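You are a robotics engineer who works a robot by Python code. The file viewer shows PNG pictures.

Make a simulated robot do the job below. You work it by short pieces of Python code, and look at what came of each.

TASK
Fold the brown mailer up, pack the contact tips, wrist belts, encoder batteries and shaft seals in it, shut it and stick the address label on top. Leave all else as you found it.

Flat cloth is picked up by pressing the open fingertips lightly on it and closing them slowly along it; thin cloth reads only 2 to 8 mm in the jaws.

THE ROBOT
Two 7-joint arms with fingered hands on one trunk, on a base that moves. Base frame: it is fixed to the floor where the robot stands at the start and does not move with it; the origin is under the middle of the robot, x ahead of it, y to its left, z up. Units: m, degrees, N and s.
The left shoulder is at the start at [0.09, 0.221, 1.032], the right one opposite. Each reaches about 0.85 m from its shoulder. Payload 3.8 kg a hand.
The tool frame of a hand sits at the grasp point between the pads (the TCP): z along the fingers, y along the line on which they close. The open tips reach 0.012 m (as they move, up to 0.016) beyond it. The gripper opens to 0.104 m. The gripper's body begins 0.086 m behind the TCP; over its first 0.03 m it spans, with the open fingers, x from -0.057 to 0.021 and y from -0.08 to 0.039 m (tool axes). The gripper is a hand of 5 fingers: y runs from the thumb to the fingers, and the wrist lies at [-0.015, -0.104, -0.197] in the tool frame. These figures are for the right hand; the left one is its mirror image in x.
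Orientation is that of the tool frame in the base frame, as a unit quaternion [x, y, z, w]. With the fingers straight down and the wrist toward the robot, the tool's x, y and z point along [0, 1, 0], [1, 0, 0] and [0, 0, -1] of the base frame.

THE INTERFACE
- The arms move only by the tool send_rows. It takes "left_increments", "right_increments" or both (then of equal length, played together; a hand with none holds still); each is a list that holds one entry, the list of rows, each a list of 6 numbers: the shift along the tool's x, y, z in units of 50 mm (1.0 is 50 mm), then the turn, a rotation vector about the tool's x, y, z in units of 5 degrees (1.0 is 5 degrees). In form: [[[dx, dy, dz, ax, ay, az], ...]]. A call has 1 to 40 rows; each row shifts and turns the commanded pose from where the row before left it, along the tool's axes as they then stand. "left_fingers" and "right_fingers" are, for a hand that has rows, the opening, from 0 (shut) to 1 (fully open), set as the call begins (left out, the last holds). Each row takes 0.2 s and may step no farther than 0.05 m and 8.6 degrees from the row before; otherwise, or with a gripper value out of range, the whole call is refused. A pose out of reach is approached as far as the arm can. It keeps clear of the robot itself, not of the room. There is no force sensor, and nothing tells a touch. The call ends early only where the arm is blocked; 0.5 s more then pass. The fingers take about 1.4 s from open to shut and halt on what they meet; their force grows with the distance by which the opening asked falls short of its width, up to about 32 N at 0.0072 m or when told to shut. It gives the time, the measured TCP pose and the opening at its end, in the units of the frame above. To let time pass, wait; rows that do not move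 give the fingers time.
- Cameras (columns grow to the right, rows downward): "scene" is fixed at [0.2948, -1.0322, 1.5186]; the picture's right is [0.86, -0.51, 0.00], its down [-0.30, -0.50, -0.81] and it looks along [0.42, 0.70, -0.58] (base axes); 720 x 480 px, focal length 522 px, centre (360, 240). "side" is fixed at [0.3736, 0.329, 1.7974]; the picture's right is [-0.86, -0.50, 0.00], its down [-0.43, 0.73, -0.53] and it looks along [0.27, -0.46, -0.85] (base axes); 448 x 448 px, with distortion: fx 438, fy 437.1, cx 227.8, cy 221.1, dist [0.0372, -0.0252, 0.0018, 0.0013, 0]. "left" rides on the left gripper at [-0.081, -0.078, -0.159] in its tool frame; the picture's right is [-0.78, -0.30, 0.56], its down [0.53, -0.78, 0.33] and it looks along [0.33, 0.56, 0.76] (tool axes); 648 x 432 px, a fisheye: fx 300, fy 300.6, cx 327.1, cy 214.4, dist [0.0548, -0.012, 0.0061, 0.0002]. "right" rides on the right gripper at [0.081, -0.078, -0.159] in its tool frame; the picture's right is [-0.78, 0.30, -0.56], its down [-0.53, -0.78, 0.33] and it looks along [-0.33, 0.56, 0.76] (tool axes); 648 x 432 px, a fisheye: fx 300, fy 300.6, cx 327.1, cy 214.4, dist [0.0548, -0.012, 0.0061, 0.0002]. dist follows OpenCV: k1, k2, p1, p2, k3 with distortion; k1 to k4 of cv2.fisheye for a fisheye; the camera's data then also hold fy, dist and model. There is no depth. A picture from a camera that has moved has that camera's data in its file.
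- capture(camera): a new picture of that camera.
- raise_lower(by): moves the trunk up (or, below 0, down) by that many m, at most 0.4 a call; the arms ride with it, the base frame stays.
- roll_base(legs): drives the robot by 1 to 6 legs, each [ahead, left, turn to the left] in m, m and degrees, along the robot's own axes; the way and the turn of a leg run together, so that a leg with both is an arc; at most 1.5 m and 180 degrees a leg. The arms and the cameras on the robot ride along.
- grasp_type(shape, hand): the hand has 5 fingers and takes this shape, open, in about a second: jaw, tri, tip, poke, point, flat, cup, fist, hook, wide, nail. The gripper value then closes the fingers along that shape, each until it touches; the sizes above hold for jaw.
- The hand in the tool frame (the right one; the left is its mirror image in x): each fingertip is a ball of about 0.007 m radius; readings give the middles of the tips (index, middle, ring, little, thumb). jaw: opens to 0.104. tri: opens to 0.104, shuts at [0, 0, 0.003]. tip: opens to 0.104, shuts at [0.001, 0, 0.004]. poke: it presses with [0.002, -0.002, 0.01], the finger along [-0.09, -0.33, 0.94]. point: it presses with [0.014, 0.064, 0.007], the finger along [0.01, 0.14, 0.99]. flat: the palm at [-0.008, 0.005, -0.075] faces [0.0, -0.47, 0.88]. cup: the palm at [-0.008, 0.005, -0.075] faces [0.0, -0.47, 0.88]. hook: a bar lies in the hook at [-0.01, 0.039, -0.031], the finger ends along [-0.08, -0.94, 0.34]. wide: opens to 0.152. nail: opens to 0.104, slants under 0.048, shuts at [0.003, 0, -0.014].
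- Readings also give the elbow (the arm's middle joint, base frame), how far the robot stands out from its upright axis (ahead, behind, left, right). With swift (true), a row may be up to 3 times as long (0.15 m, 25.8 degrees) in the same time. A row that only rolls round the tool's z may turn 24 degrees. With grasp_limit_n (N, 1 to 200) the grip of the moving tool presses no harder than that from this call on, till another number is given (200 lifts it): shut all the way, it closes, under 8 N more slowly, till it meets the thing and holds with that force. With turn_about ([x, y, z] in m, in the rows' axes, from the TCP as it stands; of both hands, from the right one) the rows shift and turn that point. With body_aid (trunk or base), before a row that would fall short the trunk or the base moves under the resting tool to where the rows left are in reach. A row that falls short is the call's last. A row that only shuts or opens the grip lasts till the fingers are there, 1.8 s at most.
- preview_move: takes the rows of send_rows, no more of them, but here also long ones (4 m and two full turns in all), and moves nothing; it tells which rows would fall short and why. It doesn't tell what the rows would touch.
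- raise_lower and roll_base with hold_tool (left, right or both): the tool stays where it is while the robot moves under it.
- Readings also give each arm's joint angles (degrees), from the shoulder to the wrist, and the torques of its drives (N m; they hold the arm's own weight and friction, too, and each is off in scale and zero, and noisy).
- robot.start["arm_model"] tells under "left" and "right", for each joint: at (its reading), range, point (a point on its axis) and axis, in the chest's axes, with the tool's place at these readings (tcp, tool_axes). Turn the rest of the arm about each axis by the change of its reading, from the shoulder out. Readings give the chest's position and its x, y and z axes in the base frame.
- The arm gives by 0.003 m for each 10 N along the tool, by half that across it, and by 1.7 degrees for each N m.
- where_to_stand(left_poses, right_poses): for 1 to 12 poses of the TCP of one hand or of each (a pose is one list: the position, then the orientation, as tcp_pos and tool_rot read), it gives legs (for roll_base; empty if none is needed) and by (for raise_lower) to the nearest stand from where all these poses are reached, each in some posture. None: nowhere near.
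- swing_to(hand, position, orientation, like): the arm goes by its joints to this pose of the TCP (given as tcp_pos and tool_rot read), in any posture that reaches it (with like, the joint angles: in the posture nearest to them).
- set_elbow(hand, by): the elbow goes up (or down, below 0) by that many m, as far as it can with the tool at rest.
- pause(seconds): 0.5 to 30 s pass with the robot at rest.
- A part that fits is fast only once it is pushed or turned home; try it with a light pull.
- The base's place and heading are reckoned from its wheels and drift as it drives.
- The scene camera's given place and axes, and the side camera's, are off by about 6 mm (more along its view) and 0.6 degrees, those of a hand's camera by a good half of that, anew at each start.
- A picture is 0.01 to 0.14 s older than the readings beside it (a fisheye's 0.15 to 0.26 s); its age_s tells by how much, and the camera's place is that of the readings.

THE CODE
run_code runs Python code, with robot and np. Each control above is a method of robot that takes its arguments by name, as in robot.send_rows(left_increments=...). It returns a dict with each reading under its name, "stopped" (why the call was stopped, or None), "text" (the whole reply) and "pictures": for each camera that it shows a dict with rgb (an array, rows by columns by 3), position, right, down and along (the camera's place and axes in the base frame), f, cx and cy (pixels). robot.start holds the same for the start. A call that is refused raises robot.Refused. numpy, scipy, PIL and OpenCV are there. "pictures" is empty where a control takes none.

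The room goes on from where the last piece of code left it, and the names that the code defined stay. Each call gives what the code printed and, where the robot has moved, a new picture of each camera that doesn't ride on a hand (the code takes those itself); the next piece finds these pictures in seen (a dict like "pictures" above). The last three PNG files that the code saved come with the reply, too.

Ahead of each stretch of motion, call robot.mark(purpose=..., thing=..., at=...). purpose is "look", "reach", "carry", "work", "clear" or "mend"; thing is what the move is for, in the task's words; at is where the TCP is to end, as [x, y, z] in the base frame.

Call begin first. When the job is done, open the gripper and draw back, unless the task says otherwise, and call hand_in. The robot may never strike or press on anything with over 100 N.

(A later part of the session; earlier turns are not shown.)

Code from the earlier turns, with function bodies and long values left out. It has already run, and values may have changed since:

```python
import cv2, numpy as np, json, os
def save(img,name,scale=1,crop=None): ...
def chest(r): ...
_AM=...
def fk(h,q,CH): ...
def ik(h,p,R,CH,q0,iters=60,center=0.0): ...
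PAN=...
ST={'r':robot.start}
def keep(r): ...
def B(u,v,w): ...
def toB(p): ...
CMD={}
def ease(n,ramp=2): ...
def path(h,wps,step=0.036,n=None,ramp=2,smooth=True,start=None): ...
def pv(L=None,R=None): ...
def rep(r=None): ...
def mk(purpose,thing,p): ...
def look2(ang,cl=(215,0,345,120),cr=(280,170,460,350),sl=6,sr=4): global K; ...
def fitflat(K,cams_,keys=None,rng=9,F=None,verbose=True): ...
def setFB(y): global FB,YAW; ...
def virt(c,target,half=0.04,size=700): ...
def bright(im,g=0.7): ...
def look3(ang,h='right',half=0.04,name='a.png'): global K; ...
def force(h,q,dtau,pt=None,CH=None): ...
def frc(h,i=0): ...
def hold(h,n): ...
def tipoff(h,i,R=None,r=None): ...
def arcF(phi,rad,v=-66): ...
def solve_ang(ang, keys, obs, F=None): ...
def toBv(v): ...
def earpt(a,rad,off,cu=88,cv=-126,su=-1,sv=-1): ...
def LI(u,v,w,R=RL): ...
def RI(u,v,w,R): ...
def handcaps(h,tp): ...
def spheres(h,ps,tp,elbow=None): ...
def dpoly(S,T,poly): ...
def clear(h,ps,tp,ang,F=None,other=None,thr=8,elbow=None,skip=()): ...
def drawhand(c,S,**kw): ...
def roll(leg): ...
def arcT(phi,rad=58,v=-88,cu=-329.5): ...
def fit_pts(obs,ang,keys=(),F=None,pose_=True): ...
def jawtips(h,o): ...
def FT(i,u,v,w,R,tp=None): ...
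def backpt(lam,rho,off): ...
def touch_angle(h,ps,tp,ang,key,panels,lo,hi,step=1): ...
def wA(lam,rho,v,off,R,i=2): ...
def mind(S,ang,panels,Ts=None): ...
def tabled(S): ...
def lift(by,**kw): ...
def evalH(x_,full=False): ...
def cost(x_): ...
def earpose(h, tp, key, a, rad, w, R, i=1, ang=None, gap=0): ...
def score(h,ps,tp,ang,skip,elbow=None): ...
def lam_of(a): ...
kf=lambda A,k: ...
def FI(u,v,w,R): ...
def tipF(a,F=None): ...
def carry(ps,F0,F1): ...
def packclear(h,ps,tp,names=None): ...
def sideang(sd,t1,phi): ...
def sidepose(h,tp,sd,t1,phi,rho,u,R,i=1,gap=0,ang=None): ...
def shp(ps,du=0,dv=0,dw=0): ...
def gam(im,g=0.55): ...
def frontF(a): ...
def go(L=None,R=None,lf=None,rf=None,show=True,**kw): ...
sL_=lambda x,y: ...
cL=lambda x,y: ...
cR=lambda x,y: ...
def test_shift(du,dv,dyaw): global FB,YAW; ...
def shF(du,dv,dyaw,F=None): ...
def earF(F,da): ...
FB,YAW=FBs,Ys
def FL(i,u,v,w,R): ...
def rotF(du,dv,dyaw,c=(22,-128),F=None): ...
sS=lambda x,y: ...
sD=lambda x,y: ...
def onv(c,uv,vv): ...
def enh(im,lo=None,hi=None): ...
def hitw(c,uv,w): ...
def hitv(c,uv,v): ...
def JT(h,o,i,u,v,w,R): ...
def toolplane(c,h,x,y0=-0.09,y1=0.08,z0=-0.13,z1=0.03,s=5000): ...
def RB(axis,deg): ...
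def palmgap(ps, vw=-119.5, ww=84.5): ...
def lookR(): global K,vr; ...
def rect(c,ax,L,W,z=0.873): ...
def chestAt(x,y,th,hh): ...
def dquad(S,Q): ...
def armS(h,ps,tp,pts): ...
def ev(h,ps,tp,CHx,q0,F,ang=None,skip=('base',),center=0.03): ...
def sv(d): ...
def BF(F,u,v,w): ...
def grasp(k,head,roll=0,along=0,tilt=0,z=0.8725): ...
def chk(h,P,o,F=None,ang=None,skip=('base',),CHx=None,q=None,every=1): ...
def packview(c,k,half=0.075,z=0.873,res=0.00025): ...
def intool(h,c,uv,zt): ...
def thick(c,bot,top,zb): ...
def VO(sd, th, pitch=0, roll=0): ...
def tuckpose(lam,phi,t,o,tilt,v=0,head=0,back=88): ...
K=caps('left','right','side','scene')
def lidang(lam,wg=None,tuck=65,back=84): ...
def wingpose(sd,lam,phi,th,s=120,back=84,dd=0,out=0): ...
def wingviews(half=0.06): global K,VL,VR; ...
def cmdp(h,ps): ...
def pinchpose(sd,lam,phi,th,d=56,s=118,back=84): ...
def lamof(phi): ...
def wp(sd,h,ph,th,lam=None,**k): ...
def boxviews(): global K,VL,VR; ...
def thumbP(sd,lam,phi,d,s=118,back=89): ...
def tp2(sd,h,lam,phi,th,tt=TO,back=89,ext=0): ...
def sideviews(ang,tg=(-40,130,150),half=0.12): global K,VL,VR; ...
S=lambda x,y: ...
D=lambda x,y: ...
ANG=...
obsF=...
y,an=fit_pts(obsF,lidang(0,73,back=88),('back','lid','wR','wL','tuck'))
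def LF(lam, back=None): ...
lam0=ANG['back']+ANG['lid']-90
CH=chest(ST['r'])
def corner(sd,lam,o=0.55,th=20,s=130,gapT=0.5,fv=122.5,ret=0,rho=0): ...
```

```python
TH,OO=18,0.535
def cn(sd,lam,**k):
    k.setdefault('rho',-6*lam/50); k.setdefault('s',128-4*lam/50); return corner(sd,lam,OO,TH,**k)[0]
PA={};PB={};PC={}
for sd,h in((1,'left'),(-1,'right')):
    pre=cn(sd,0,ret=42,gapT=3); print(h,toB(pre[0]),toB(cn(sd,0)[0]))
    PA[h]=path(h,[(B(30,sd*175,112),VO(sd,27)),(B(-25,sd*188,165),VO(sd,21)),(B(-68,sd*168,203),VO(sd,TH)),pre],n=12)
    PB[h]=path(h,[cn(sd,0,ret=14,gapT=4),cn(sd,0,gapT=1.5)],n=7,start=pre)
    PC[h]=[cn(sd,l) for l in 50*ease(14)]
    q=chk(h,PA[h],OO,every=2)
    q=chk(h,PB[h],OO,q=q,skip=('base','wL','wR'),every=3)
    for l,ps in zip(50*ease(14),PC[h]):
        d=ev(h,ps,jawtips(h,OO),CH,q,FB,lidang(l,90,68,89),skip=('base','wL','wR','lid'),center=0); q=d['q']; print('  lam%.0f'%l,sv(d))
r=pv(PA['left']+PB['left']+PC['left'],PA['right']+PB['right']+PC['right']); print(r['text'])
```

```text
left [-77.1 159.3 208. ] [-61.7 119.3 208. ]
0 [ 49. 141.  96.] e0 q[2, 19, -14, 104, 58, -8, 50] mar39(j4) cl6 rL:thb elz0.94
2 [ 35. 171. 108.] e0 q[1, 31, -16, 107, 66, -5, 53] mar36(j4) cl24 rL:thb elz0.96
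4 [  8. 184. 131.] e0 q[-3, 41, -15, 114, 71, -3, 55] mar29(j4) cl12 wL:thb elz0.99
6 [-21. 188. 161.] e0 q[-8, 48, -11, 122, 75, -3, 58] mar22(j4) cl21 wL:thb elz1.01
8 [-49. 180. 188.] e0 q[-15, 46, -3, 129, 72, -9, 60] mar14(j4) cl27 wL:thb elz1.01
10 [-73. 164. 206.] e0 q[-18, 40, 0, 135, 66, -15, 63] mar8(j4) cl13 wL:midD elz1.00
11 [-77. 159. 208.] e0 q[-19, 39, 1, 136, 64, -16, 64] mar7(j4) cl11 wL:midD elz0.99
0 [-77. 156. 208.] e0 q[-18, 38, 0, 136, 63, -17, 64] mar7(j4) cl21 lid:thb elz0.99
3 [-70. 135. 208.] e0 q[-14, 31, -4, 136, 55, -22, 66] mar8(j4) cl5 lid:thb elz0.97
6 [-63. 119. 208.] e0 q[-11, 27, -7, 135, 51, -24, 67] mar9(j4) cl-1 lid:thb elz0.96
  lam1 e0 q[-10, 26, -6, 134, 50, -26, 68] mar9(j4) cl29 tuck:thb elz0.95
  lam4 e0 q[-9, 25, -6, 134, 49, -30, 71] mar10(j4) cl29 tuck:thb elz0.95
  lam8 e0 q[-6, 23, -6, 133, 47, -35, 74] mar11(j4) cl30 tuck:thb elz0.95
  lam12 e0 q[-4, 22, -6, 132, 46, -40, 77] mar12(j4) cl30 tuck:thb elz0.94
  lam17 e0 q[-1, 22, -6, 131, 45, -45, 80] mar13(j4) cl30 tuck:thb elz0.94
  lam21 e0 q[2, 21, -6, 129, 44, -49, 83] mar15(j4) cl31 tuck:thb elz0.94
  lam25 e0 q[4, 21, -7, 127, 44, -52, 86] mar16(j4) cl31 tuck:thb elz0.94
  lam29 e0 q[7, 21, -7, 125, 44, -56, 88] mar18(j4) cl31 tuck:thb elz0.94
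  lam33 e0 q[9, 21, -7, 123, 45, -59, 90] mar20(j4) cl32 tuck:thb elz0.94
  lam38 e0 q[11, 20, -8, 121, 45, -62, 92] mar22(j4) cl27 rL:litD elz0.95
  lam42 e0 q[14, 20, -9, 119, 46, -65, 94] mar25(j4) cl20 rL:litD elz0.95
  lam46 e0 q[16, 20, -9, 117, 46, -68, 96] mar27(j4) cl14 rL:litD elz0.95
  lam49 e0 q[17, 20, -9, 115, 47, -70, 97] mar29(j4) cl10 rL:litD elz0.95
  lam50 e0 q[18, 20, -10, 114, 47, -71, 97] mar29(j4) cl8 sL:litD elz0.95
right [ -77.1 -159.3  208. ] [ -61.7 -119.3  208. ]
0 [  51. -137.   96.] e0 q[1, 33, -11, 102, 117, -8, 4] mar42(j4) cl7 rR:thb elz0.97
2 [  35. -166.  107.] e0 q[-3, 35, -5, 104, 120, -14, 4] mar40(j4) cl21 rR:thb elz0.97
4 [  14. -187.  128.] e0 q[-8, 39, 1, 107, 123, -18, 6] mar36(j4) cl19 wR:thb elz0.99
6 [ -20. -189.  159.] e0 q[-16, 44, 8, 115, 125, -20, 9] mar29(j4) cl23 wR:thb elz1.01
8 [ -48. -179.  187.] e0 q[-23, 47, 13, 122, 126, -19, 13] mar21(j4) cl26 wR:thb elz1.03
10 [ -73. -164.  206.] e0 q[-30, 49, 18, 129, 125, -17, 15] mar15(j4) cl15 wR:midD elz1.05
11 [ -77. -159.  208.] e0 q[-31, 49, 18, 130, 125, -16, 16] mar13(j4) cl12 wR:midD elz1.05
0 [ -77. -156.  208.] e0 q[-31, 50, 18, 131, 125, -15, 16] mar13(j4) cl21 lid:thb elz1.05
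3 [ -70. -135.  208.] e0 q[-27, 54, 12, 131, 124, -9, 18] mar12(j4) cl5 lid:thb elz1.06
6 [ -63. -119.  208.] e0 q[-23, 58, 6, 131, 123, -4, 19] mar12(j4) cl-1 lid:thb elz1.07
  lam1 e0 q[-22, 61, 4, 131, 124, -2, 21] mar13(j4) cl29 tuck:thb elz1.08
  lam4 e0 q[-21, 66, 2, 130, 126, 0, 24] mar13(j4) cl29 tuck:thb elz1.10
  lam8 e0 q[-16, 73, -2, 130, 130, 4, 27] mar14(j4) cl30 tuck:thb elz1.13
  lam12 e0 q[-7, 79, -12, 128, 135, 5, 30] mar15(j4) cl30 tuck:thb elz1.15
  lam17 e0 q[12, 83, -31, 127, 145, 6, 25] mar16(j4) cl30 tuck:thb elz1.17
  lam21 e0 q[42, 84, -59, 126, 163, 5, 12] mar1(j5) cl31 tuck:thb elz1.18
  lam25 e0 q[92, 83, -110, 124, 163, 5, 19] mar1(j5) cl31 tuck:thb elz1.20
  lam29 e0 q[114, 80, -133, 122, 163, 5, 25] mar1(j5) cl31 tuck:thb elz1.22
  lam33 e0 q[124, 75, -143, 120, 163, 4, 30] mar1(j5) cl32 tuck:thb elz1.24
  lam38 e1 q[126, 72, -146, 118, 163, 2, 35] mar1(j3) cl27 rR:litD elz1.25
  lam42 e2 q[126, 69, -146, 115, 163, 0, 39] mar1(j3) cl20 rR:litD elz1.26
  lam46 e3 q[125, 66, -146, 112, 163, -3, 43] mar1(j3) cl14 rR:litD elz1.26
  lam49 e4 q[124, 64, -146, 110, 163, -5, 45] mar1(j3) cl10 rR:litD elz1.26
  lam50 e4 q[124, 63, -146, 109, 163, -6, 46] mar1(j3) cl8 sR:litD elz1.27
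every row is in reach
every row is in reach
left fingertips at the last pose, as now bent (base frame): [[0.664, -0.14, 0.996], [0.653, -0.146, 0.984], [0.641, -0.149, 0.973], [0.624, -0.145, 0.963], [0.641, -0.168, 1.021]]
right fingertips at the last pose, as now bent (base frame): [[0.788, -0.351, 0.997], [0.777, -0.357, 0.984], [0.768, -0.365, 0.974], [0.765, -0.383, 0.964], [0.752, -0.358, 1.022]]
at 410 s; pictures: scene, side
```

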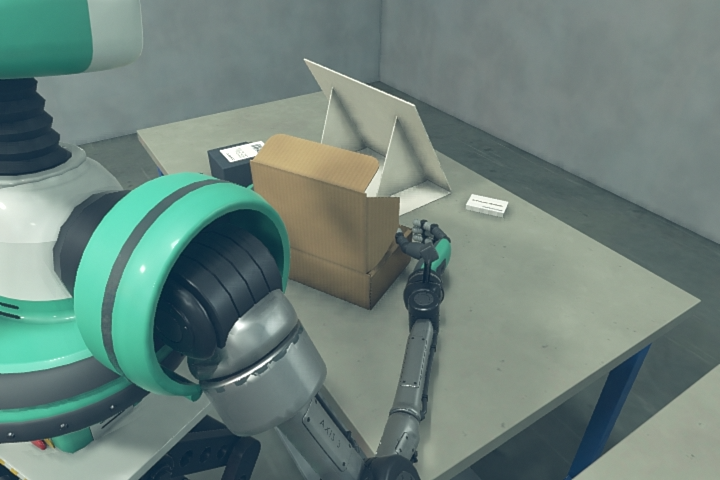

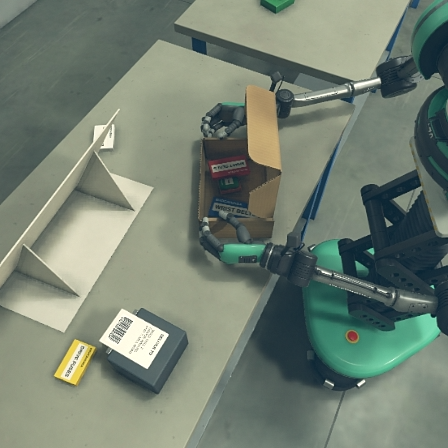

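```python
def mkcn(r0,r1,s0,s1):
    def cn(sd,lam,**k):
        t=min(lam/50,1); k.setdefault('rho',r0+(r1-r0)*t); k.setdefault('s',s0+(s1-s0)*t); return corner(sd,lam,OO,TH,**k)[0]
    return cn
for r0,s0 in((18,134),(28,138)):
  cn=mkcn(r0,-3,s0,128); print('=====',r0,corner(1,0,OO,TH,s0,rho=r0)[1].tolist())
  for sd,h in((1,'left'),(-1,'right')):
    pre=cn(sd,0,ret=42,gapT=3); print(h,toB(pre[0]),toB(cn(sd,0)[0]))
    PA[h]=path(h,[(B(30,sd*175,112),RB(1,r0*.25)@VO(sd,27)),(B(-25,sd*188,165),RB(1,r0*.7)@VO(sd,21)),(B(-68,sd*168,203),RB(1,r0)@VO(sd,TH)),pre],n=12)
    PB[h]=path(h,[cn(sd,0,ret=14,gapT=4),cn(sd,0,gapT=1.5)],n=7,start=pre)
    PC[h]=[cn(sd,l) for l in 50*ease(14)]
    q=chk(h,PA[h],OO,every=3)
    q=chk(h,PB[h],OO,q=q,skip=('base','wL','wR'),every=6)
    for i,(l,ps) in enumerate(zip(50*ease(14),PC[h])):
        d=ev(h,ps,jawtips(h,OO),CH,q,FB,lidang(l,90,68,89),skip=('base','wL','wR','lid'),center=0); q=d['q']
        if i%3==1: print('  lam%.0f'%l,sv(d))
```

```text
===== 18 [[118.9, 123.0, -58.0], [102.6, 122.5, -52.9], [87.0, 126.6, -47.6], [74.4, 141.4, -37.7], [134.0, 102.1, 8.0]]
left [-78.1 159.3 208.1] [-63.2 119.3 204.1]
0 [ 49. 141.  96.] e0 q[1, 18, -13, 104, 57, -10, 51] mar39(j4) cl6 rL:thb elz0.93
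3 [ 22. 179. 118.] e0 q[-4, 25, -6, 113, 60, -20, 57] mar30(j4) cl23 wL:thb elz0.95
6 [-21. 188. 161.] e0 q[-9, 28, 2, 126, 60, -34, 68] mar18(j4) cl20 wL:thb elz0.96
9 [-64. 171. 200.] e0 q[-11, 29, 6, 137, 57, -45, 80] mar6(j4) cl17 wL:idxD elz0.96
11 [-78. 159. 208.] e0 q[-13, 28, 6, 141, 54, -47, 82] mar2(j4) cl12 wL:idxD elz0.96
0 [-78. 156. 208.] e0 q[-12, 28, 5, 141, 53, -47, 83] mar2(j4) cl20 lid:thb elz0.96
6 [-64. 119. 204.] e0 q[-7, 23, -4, 139, 43, -49, 87] mar4(j4) cl-1 lid:thb elz0.95
  lam4 e0 q[-3, 23, -4, 137, 43, -52, 89] mar6(j4) cl23 tuck:thb elz0.94
  lam17 e0 q[5, 23, -6, 131, 44, -60, 93] mar12(j4) cl25 tuck:thb elz0.95
  lam29 e0 q[12, 22, -8, 125, 45, -66, 97] mar19(j4) cl27 tuck:thb elz0.95
  lam42 e0 q[17, 21, -10, 118, 47, -71, 99] mar26(j4) cl21 rL:litD elz0.96
  lam50 e0 q[20, 21, -11, 113, 48, -73, 100] mar31(j4) cl9 rL:litD elz0.96
right [ -78.1 -159.3  208.1] [ -63.2 -119.3  204.1]
0 [  51. -137.   96.] e0 q[1, 34, -12, 102, 118, -7, 5] mar42(j4) cl7 rR:thb elz0.97
3 [  27. -179.  116.] e0 q[-4, 49, -9, 107, 123, -9, 14] mar36(j4) cl28 wR:thb elz1.02
6 [ -20. -189.  160.] e0 q[-21, 66, 5, 119, 130, -8, 25] mar25(j4) cl23 wR:thb elz1.10
9 [ -63. -171.  200.] e0 q[-57, 75, 41, 131, 130, -6, 39] mar8(j1) cl19 wR:idxD elz1.17
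11 [ -78. -159.  208.] e0 q[-65, 74, 49, 135, 116, -6, 54] mar1(j1) cl13 wR:idxD elz1.18
0 [ -78. -156.  208.] e0 q[-65, 74, 49, 135, 112, -5, 59] mar1(j1) cl20 lid:thb elz1.18
6 [ -64. -119.  204.] e0 q[-31, 73, 16, 135, 54, -11, 112] mar8(j4) cl-1 lid:thb elz1.14
  lam4 e0 q[-25, 76, 11, 134, 56, -12, 115] mar10(j4) cl23 tuck:thb elz1.14
  lam17 e0 q[6, 81, -17, 128, 67, -16, 114] mar15(j4) cl25 tuck:thb elz1.16
  lam29 e0 q[18, 72, -24, 122, 76, -29, 105] mar22(j4) cl27 tuck:thb elz1.12
  lam42 e0 q[26, 65, -28, 115, 79, -40, 103] mar29(j4) cl21 rR:litD elz1.10
  lam50 e0 q[29, 61, -30, 110, 81, -46, 102] mar34(j4) cl9 rR:litD elz1.09
===== 28 [[111.6, 123.0, -54.4], [96.5, 122.5, -46.6], [82.1, 126.6, -38.6], [71.4, 141.4, -26.7], [138.0, 102.1, 8.0]]
left [-79.4 159.3 209. ] [-65.4 119.3 202.9]
0 [ 49. 141.  96.] e0 q[1, 17, -13, 105, 56, -11, 51] mar39(j4) cl7 rL:thb elz0.93
3 [ 22. 179. 118.] e0 q[-4, 21, -4, 115, 56, -27, 60] mar29(j4) cl22 wL:thb elz0.94
6 [-22. 188. 162.] e0 q[-6, 24, 4, 128, 55, -46, 74] mar16(j4) cl20 wL:thb elz0.95
9 [-65. 170. 201.] e0 q[-6, 26, 7, 138, 55, -60, 88] mar5(j4) cl17 wL:idxD elz0.95
11 [-79. 159. 209.] e0 q[-7, 26, 6, 142, 53, -62, 91] mar2(j4) cl13 wL:idxD elz0.95
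0 [-79. 156. 209.] e0 q[-7, 26, 6, 142, 52, -62, 92] mar2(j4) cl20 lid:thb elz0.95
6 [-66. 119. 203.] e0 q[-2, 23, -3, 140, 43, -62, 95] mar4(j4) cl-1 lid:thb elz0.94
  lam4 e0 q[1, 23, -4, 138, 43, -64, 96] mar6(j4) cl19 tuck:thb elz0.94
  lam17 e0 q[8, 22, -6, 131, 45, -68, 98] mar13(j4) cl22 tuck:thb elz0.95
  lam29 e0 q[14, 22, -8, 124, 46, -71, 99] mar19(j4) cl25 tuck:thb elz0.95
  lam42 e0 q[18, 21, -9, 117, 47, -73, 100] mar26(j4) cl21 rL:litD elz0.96
  lam50 e0 q[20, 20, -10, 113, 48, -74, 99] mar31(j4) cl9 rL:litD elz0.96
right [ -79.4 -159.3  209. ] [ -65.4 -119.3  202.9]
0 [  51. -137.   96.] e0 q[1, 35, -13, 102, 118, -6, 6] mar41(j4) cl7 rR:thb elz0.97
3 [  27. -179.  116.] e0 q[-2, 56, -13, 108, 125, -4, 19] mar35(j4) cl27 wR:thb elz1.04
6 [ -20. -189.  160.] e0 q[-27, 78, 8, 120, 136, -4, 32] mar23(j4) cl22 wR:thb elz1.15
9 [ -64. -170.  200.] e0 q[-64, 77, 53, 131, 102, -15, 78] mar1(j1) cl19 wR:idxD elz1.18
11 [ -79. -159.  209.] e0 q[-65, 74, 54, 135, 95, -17, 85] mar1(j1) cl14 wR:idxD elz1.18
0 [ -79. -156.  209.] e0 q[-65, 75, 54, 136, 94, -16, 87] mar1(j1) cl20 lid:thb elz1.18
6 [ -66. -119.  203.] e0 q[-61, 84, 48, 136, 60, -13, 123] mar5(j1) cl-1 lid:thb elz1.19
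  lam4 e0 q[-61, 87, 48, 134, 63, -13, 123] mar5(j1) cl19 tuck:thb elz1.20
  lam17 e0 q[-60, 94, 49, 128, 75, -14, 119] mar5(j1) cl22 tuck:thb elz1.22
  lam29 e0 q[-61, 101, 48, 121, 88, -14, 112] mar5(j1) cl25 tuck:thb elz1.23
  lam42 e0 q[-64, 107, 50, 114, 102, -15, 102] mar1(j1) cl21 rR:litD elz1.24
  lam50 e0 q[-65, 111, 49, 110, 112, -15, 96] mar1(j1) cl9 rR:litD elz1.24
at 410 s; pictures: none, as the robot has not moved
```

```python
r0=6; cn=mkcn(r0,-3,130,128)
for sd,h in((1,'left'),(-1,'right')):
    pre=cn(sd,0,ret=42,gapT=3)
    PA[h]=path(h,[(B(32,sd*175,112),RB(1,r0*.1)@VO(sd,27)),(B(-25,sd*190,165),RB(1,r0*.5)@VO(sd,21)),(B(-68,sd*169,203),RB(1,r0)@VO(sd,TH)),pre],n=11)
    chk(h,PA[h],OO,every=2)
r=pv(PA['left'],PA['right'])
if 'every' in r['text']:
    mk('reach','mailer lid and wings',PA['right'][-1][0])
    go(PA['left'],PA['right'],OO,OO)
    sideviews(ANG,tg=(-60,125,190),half=0.11)
```

```text
0 [ 49. 142.  97.] e0 q[2, 19, -14, 104, 58, -8, 51] mar39(j4) cl6 rL:thb elz0.94
2 [ 34. 174. 110.] e0 q[0, 31, -15, 108, 66, -6, 53] mar35(j4) cl28 rL:thb elz0.96
4 [  2. 187. 138.] e0 q[-6, 38, -10, 117, 70, -9, 56] mar27(j4) cl10 wL:thb elz0.98
6 [-30. 190. 170.] e0 q[-12, 41, -3, 125, 71, -14, 60] mar18(j4) cl26 wL:thb elz1.00
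8 [-63. 173. 199.] e0 q[-16, 38, 3, 134, 63, -23, 69] mar9(j4) cl19 wL:midD elz0.99
10 [-77. 159. 208.] e0 q[-18, 35, 3, 138, 58, -27, 72] mar5(j4) cl11 wL:idxD elz0.98
0 [  51. -138.   97.] e0 q[1, 33, -11, 102, 117, -8, 4] mar42(j4) cl7 rR:thb elz0.97
2 [  35. -170.  109.] e0 q[-3, 37, -5, 104, 120, -14, 5] mar40(j4) cl25 rR:thb elz0.98
4 [   6. -191.  136.] e0 q[-10, 44, 1, 109, 124, -17, 10] mar34(j4) cl17 wR:thb elz1.00
6 [ -29. -188.  169.] e0 q[-20, 51, 9, 118, 126, -17, 15] mar25(j4) cl26 wR:thb elz1.04
8 [ -61. -173.  199.] e0 q[-32, 57, 19, 128, 127, -13, 22] mar16(j4) cl20 wR:midD elz1.08
10 [ -77. -159.  208.] e0 q[-38, 59, 23, 132, 126, -10, 25] mar11(j4) cl13 wR:idxD elz1.09
every row is in reach
["left joints allow a turn about the tool's z of: [320.0, -120.0]", "right joints allow a turn about the tool's z of: [10.0, -200.0]"]
left tcpB [-78.3 158.3 209.9] err [-1.  -1.   1.9] rot [0.1 0.2 0.4] gap 0.0549 idx [-43.7 165.7 212.4] thb [-111.1  144.3  213.2]
    q [-17.8, 33.9, 3.3, 139.0, 57.1, -27.7, 72.9] tau [5.0, 5.26, 1.98, 5.48, 0.02, 1.18, -0.2] elb [-532.5  429.9  117.6] tips [[-6.2, 34.7, 3.7], [0.3, -35.7, 2.9]]
right tcpB [ -77.2 -161.2  211.2] err [ 0.1 -1.9  3.2] rot [0.3 0.3 0.1] gap 0.0534 idx [ -42.5 -168.   214.3] thb [-109.7 -148.3  214.9]
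    q [-38.4, 59.7, 23.7, 132.3, 127.5, -10.5, 24.5] tau [3.95, 6.36, 7.15, 4.64, 0.33, 0.39, -0.01] elb [-545.8 -435.   231.7] tips [[6.9, 34.6, 4.0], [0.1, -35.1, 2.2]]
at 413 s; pictures: scene, side, a.png, b.png
```

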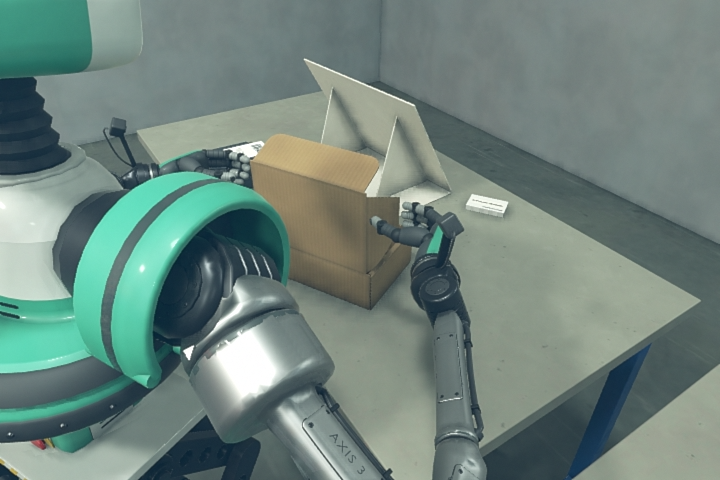

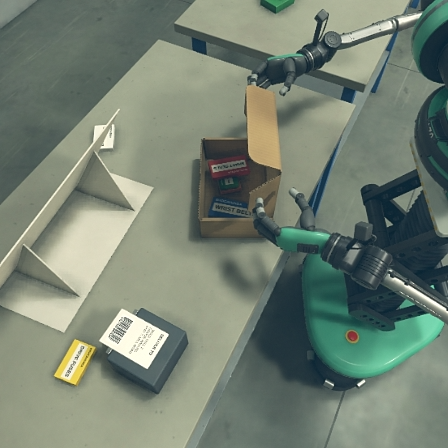

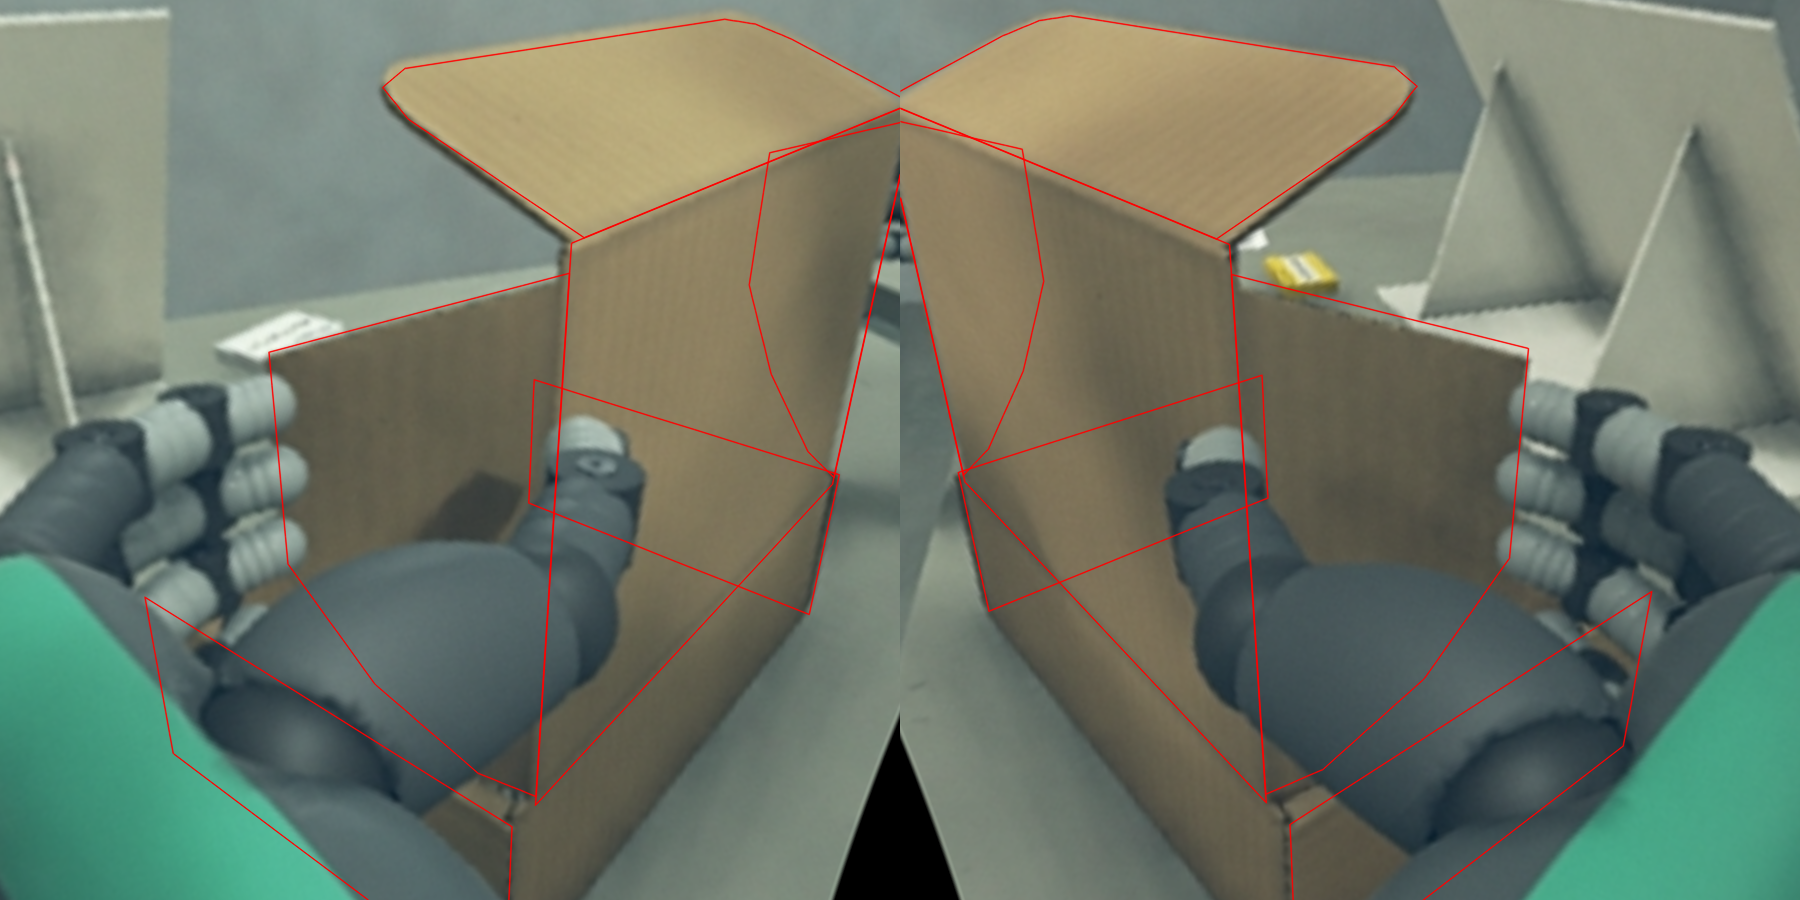

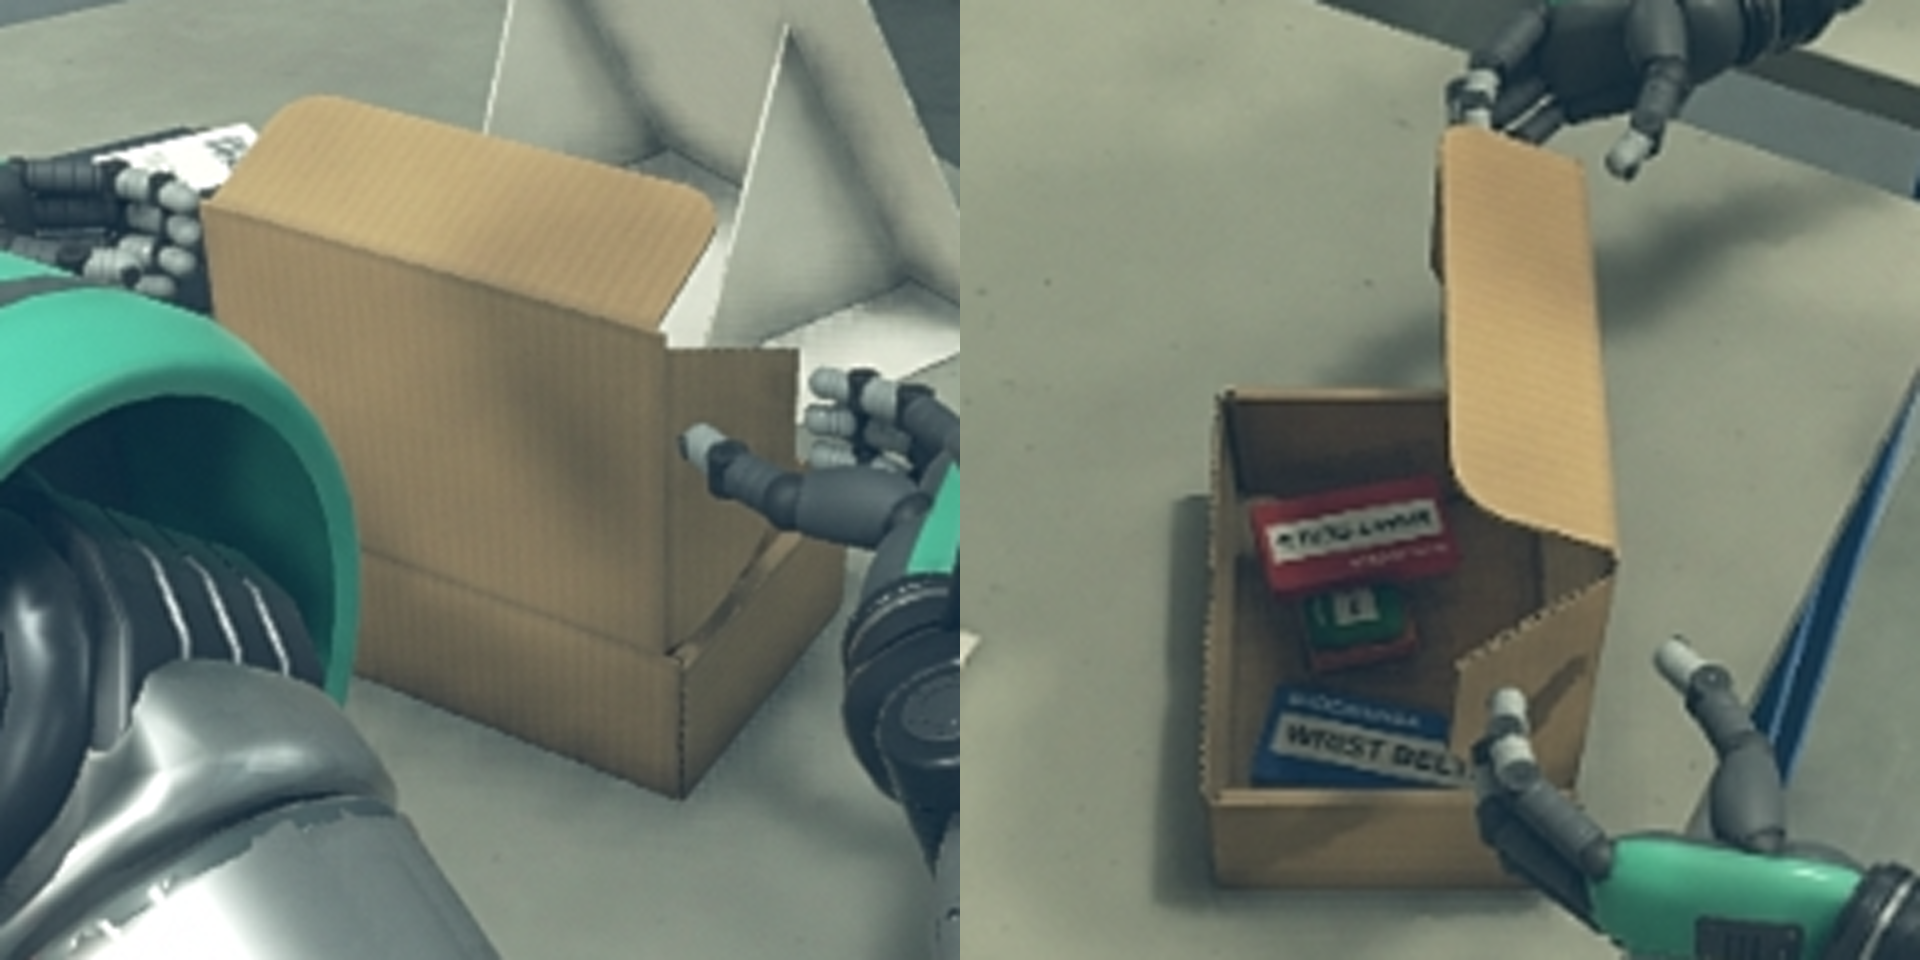

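```python
CH=chest(ST['r'])
def elbow_by(h,ps,q,by,CHx=None):
    CHx=CH if CHx is None else CHx; q=np.array(q,float); q,_,_,pts=ik(h,ps[0],ps[1],CHx,q); z0=pts[3][2]
    for it in range(400):
        pp,RR,pts,ax=fk(h,q,CHx)
        if (pts[3][2]-z0-by)*np.sign(by)>=0: break
        J=np.vstack([np.cross(ax,pp-pts).T,0.25*ax.T]); n=np.linalg.svd(J)[2][-1]
        dz=fk(h,q+n*0.5,CHx)[2][3][2]-pts[3][2]
        if abs(dz)<2e-5: break
        q=ik(h,ps[0],ps[1],CHx,q+n*np.sign(dz*by)*1.0)[0]
    return q
for sd,h in((1,'left'),(-1,'right')):
    PB[h]=path(h,[cn(sd,0,ret=14,gapT=3.5),cn(sd,0,gapT=1.5)],n=7); PC[h]=[cn(sd,l) for l in 52*ease(14)]
for by in(-0.08,-0.12,-0.15):
    h='right'; q=elbow_by(h,CMD[h],ST['r'][h+'_joint angles'],by); print(by,q.round())
    q=chk(h,PB[h],OO,q=q,skip=('base','wL','wR'),every=6)
    for i,(l,ps) in enumerate(zip(52*ease(14),PC[h])):
        d=ev(h,ps,jawtips(h,OO),CH,q,FB,lidang(l,90,68,89),skip=('base','wL','wR','lid'),center=0); q=d['q']
        if i%3==1: print('  lam%.0f'%l,sv(d),toB(d['el']))
```

```text
-0.08 [-26.  40.  20. 132.  96. -28.  45.]
0 [ -77. -156.  208.] e0 q[-26, 40, 20, 132, 95, -28, 46] mar11(j4) cl20 lid:thb elz1.01
6 [ -63. -119.  207.] e0 q[-20, 43, 10, 133, 80, -23, 60] mar11(j4) cl-1 lid:thb elz1.01
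  lam4 e0 q[-16, 44, 9, 132, 75, -26, 68] mar12(j4) cl27 tuck:thb elz1.01 [-517.2 -380.3  148.3]
  lam17 e0 q[-6, 46, 4, 127, 68, -37, 83] mar16(j4) cl28 tuck:thb elz1.01 [-477.9 -385.8  148.9]
  lam30 e0 q[5, 47, -2, 121, 68, -47, 91] mar22(j4) cl28 tuck:thb elz1.02 [-439.7 -389.   154.6]
  lam43 e0 q[15, 47, -9, 114, 70, -55, 96] mar30(j4) cl19 rR:litD elz1.02 [-405.3 -385.5  159.4]
  lam52 e0 q[21, 46, -13, 108, 72, -61, 98] mar35(j4) cl6 rR:rngD elz1.02 [-384.1 -379.8  161.8]
-0.12 [-20.  28.  21. 132.  88. -40.  46.]
0 [ -77. -156.  208.] e0 q[-20, 28, 21, 132, 88, -40, 46] mar11(j4) cl20 lid:thb elz0.97
6 [ -63. -119.  207.] e0 q[-16, 28, 13, 133, 77, -36, 54] mar11(j4) cl-1 lid:thb elz0.97
  lam4 e0 q[-13, 29, 12, 132, 73, -39, 61] mar12(j4) cl27 tuck:thb elz0.97 [-518.7 -323.2  104.6]
  lam17 e0 q[-4, 32, 8, 127, 66, -48, 76] mar16(j4) cl28 tuck:thb elz0.97 [-477.5 -335.7  107.9]
  lam30 e0 q[5, 35, 3, 121, 64, -57, 85] mar22(j4) cl28 tuck:thb elz0.98 [-438.8 -343.8  115.5]
  lam43 e0 q[14, 36, -2, 114, 65, -65, 91] mar30(j4) cl19 rR:litD elz0.99 [-404.3 -346.   124.4]
  lam52 e0 q[19, 36, -6, 108, 66, -70, 95] mar35(j4) cl6 rR:rngD elz0.99 [-383.3 -344.4  130.4]
-0.15 [-15.  16.  24. 132.  82. -52.  44.]
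0 [ -77. -156.  208.] e0 q[-15, 16, 23, 132, 82, -52, 45] mar11(j4) cl20 lid:thb elz0.94
6 [ -63. -119.  207.] e0 q[-12, 14, 16, 133, 73, -49, 49] mar11(j4) cl-1 lid:thb elz0.94
  lam4 e0 q[-10, 16, 15, 132, 69, -51, 55] mar12(j4) cl27 tuck:thb elz0.94 [-510.5 -262.1   76.2]
  lam17 e0 q[-1, 19, 12, 127, 62, -59, 69] mar16(j4) cl28 tuck:thb elz0.94 [-469.8 -278.3   79. ]
  lam30 e0 q[6, 22, 8, 121, 59, -67, 79] mar22(j4) cl28 tuck:thb elz0.95 [-431.9 -289.8   86.5]
  lam43 e0 q[14, 24, 4, 114, 58, -74, 86] mar30(j4) cl19 rR:litD elz0.96 [-398.6 -296.1   96.4]
  lam52 e0 q[18, 24, 2, 108, 58, -79, 90] mar35(j4) cl6 rR:rngD elz0.97 [-378.4 -297.8  103.8]
at 413 s; pictures: none, as the robot has not moved
```

```python
OFF={'left':np.array([-1,-0.5,1.9]),'right':np.array([0.3,-1.9,2.8])}
def cc(h,ps): return (ps[0]-FB[:3,:3]@OFF[h]/1000,ps[1])
for sd,h in((1,'left'),(-1,'right')):
    PB[h]=path(h,[cc(h,cn(sd,0,ret=14,gapT=3.5)),cc(h,cn(sd,0,gapT=1.5))],n=7)
mk('reach','mailer lid and wings',CMD['right'][0])
r=keep(robot.set_elbow(hand='right',by=-0.08)); rep(r)
mk('work','mailer wings',PB['right'][-1][0])
go(PB['left'],PB['right'])
sideviews(lidang(0.5,92,69,89),tg=(-60,118,170),half=0.11)
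```

```text
left tcpB [-78.3 158.4 210.2] err [-1.  -0.9  2.2] rot [0.1 0.2 0.4] gap 0.0549 idx [-43.7 165.8 212.7] thb [-111.1  144.4  213.5]
    q [-17.9, 33.9, 3.3, 138.9, 57.2, -27.6, 72.8] tau [4.26, 4.83, 1.26, 4.74, 0.02, 1.15, -0.16] elb [-534.6  432.5  118. ] tips [[-6.2, 34.7, 3.7], [0.3, -35.7, 2.9]]
right tcpB [ -77.3 -161.2  211.2] err [-0.1 -1.9  3.2] rot [0.5 0.2 0.1] gap 0.0534 idx [ -42.6 -168.1  214.3] thb [-109.8 -148.4  214.9]
    q [-26.0, 39.9, 20.8, 132.2, 96.1, -28.7, 45.6] tau [3.57, 6.5, 5.86, 5.94, 0.43, 0.8, 0.01] elb [-558.5 -372.7  155.3] tips [[6.9, 34.6, 4.0], [0.1, -35.1, 2.2]]
["left joints allow a turn about the tool's z of: [340.0, -120.0]", "right joints allow a turn about the tool's z of: [170.0, 0.0]"]
left tcpB [-62.4 119.4 206.1] err [-0.6 -0.4  1.4] rot [0.2 0.3 0.4] gap 0.0551 idx [-27.8 126.9 208.6] thb [-95.2 105.4 209.4]
    q [-10.8, 25.4, -5.3, 136.8, 45.2, -32.5, 75.8] tau [6.59, 2.54, 0.36, 6.62, -0.1, 1.05, -0.05] elb [-512.1  389.6   91.8] tips [[-6.2, 34.7, 3.7], [0.3, -35.7, 2.9]]
right tcpB [ -64.8 -119.2  207. ] err [-1.7 -1.7  3.2] rot [0.3 0.2 0. ] gap 0.0553 idx [ -30.7 -127.8  209.7] thb [ -97.7 -105.   210.4]
    q [-19.8, 42.5, 9.8, 132.9, 79.5, -22.9, 59.8] tau [3.58, 5.89, 5.49, 7.15, 0.37, 0.86, 0.03] elb [-531.4 -374.5  149.9] tips [[6.4, 34.6, 2.2], [-0.2, -35.8, 3.3]]
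at 416 s; pictures: scene, side, a.png, b.png
```

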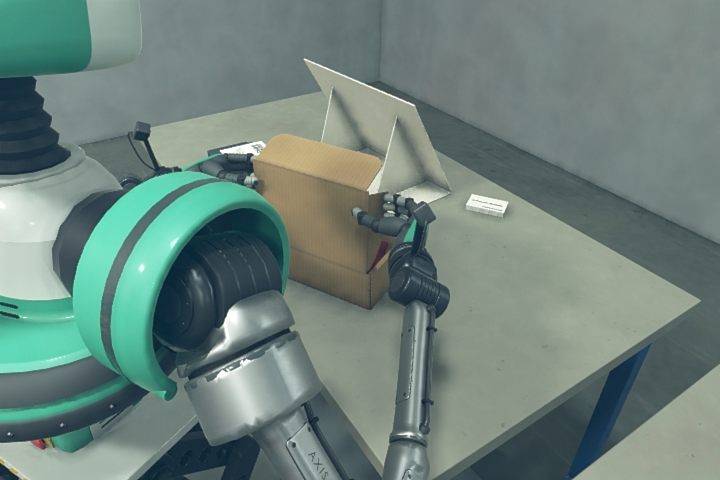

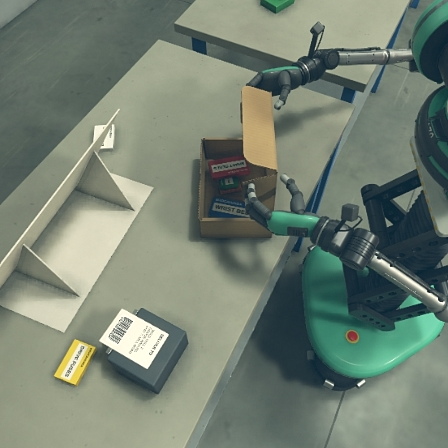

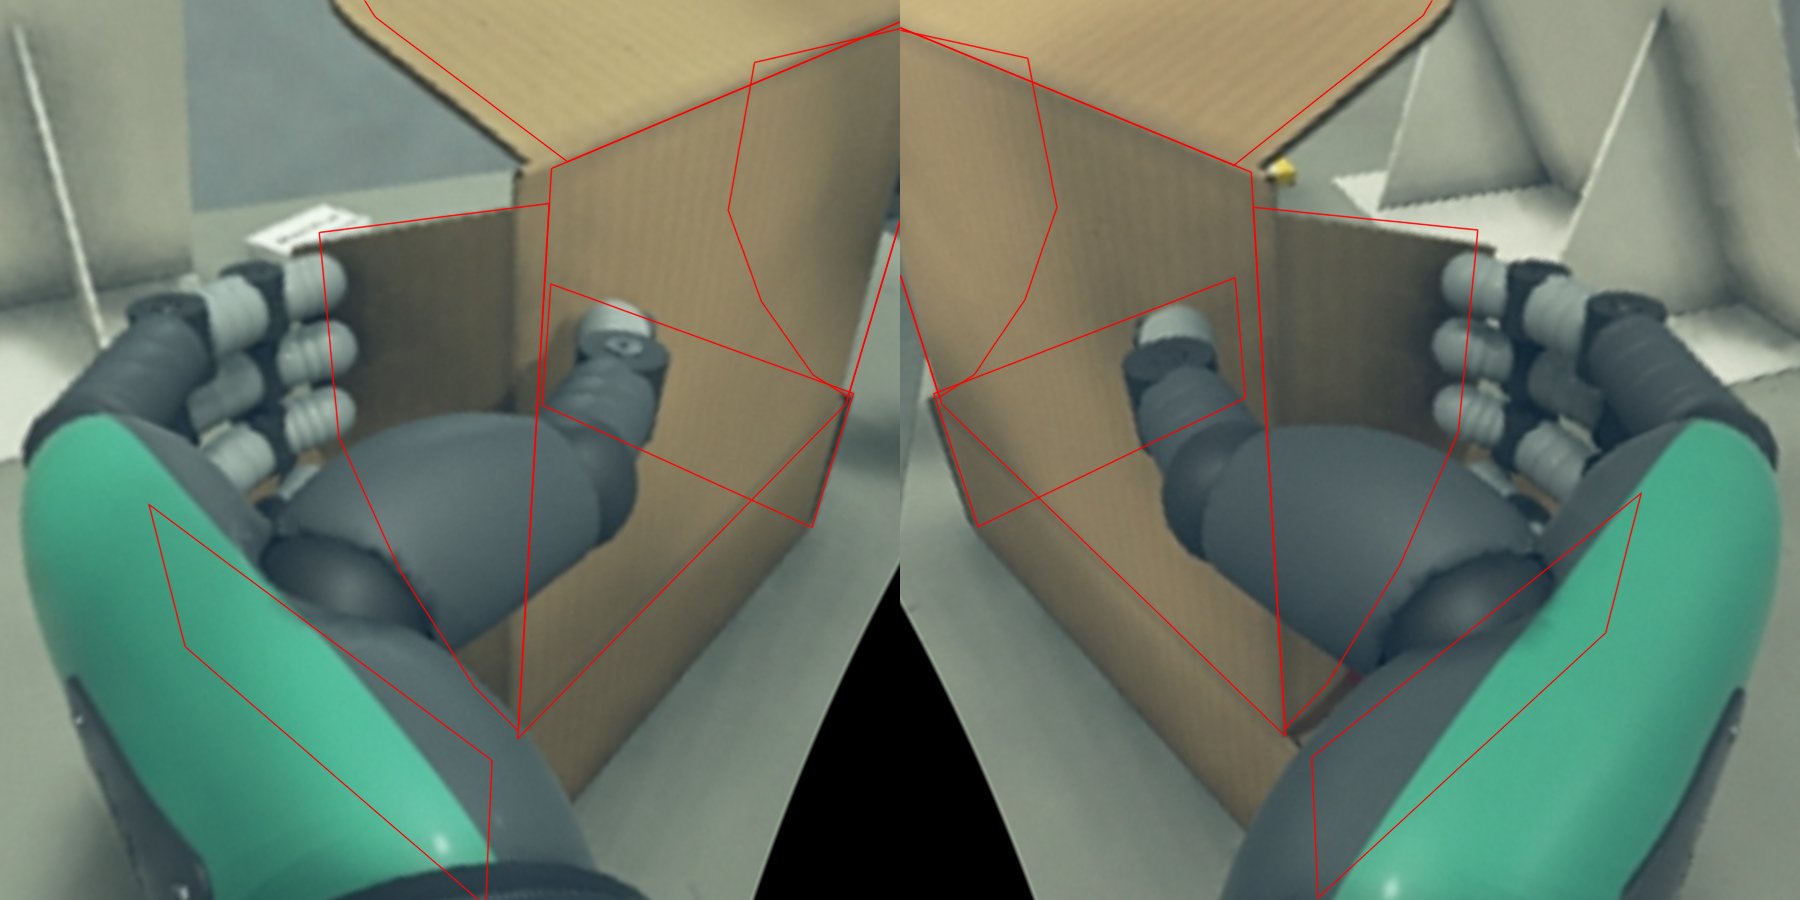

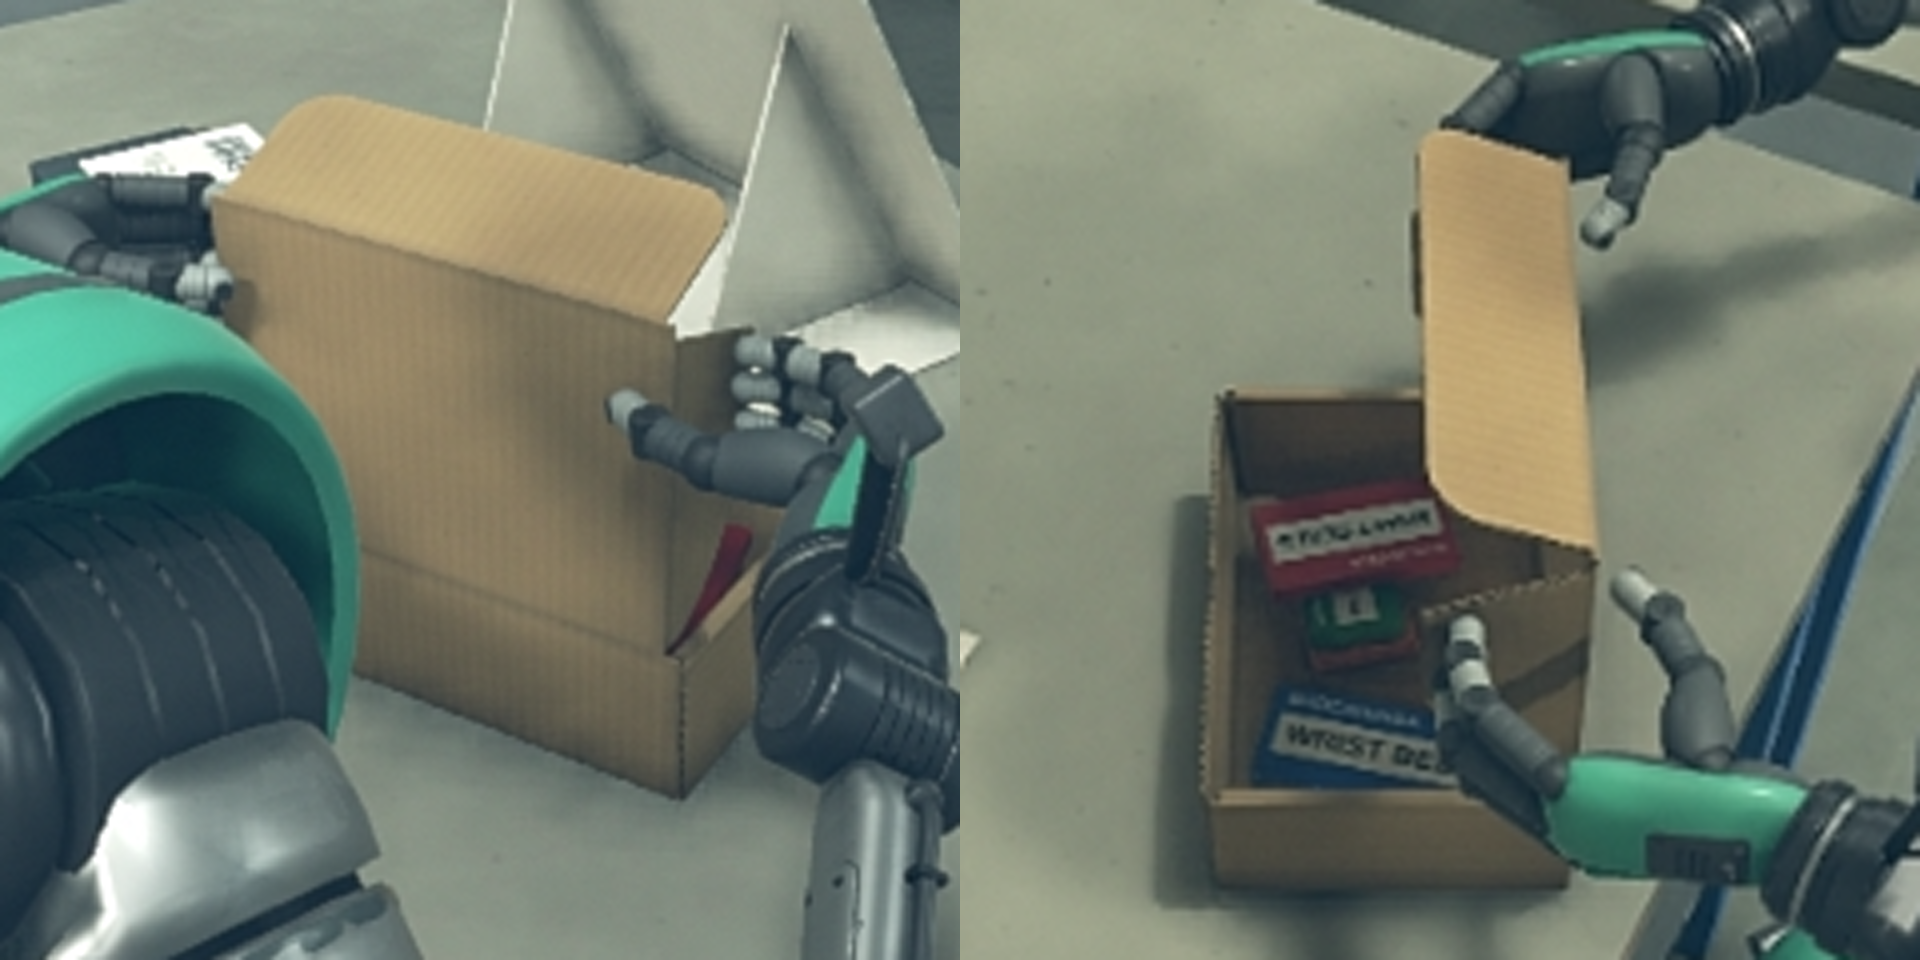

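```python
def jawtips(h,o):
    A=np.array([[6,59,3],[-11,59,4],[-28,60,0],[-43,57,-19],[0,-60,2.]]); Z=np.array([[6,7,4],[-11,7,4],[-27,8,0],[-42,10,-12],[0,-8,3.]])
    t=(Z+(A-Z)*o)/1000; t[:,2]+=0.0005*4*o*(1-o)
    if h=='left': t[:,0]*=-1
    return t
print(np.array(ST['r']['right_fingertips'])*1000, jawtips('right',OO)*1000)
cn=mkcn(6,-1,130,126); OFF['right']=np.array([-0.7,-1.8,3.0]); OFF['left']=np.array([-0.6,-0.4,1.5])
ls=33*ease(12)
for sd,h in((1,'left'),(-1,'right')):
    PC[h]=[cc(h,cn(sd,l,fv=122.5+3.5*max(0,1-l/12),gapT=0.5+max(0,1-l/8))) for l in ls]
    print([toB(p[0]).tolist() for p in PC[h][:3]], toB(CMD[h][0]))
r=pv(PC['left'],PC['right'])
if 'every' in r['text']:
    mk('work','mailer lid',PC['right'][-1][0])
    go(PC['left'],PC['right'])
    sideviews(lidang(33,93,69,89),tg=(-30,118,130),half=0.11)
```

```text
[[  6.4  34.6   2.2]
 [-11.3  35.6   4. ]
 [-26.9  35.8   0.2]
 [-42.7  37.7 -12.3]
 [ -0.2 -35.8   3.3]] [[  6.      34.82     3.9625]
 [-11.      34.82     4.4976]
 [-27.535   35.82     0.4975]
 [-42.535   35.145  -15.2475]
 [  0.     -35.82     2.9625]]
[[-58.6, 119.6, 204.5], [-53.5, 119.0, 203.4], [-45.9, 118.0, 201.3]] [-61.8 119.8 204.7]
[[-58.5, -117.4, 203.0], [-53.4, -116.8, 201.9], [-45.8, -115.8, 199.8]] [ -63.1 -117.4  203.8]
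every row is in reach
["left joints allow a turn about the tool's z of: [50.0, -100.0]", "right joints allow a turn about the tool's z of: [120.0, -30.0]"]
left tcpB [  4.5 116.2 172.5] err [-0.4 -0.2  1.6] rot [-0.2 -0.   0.5] gap 0.0557 idx [ 36.1 123.6 158.3] thb [-22.9 102.2 191. ]
    q [11.5, 21.2, -8.4, 123.2, 44.3, -64.2, 95.6] tau [9.37, 2.38, 0.79, 5.18, 0.04, 1.11, -0.04] elb [-408.8  367.    87.5] tips [[-6.2, 34.7, 3.7], [0.3, -35.7, 2.9]]
right tcpB [   5.4 -115.1  171.6] err [ 0.5 -0.9  2.2] rot [ 0.4  0.3 -0.1] gap 0.0564 idx [  36.7 -123.6  157.7] thb [ -21.8 -101.   190.3]
    q [8.2, 46.2, -4.7, 119.4, 68.1, -50.2, 93.6] tau [7.32, 7.32, 5.82, 5.44, 0.21, 0.68, 0.02] elb [-426.7 -388.5  153. ] tips [[6.4, 34.6, 2.2], [-0.2, -35.8, 3.3]]
at 419 s; pictures: scene, side, a.png, b.png
```

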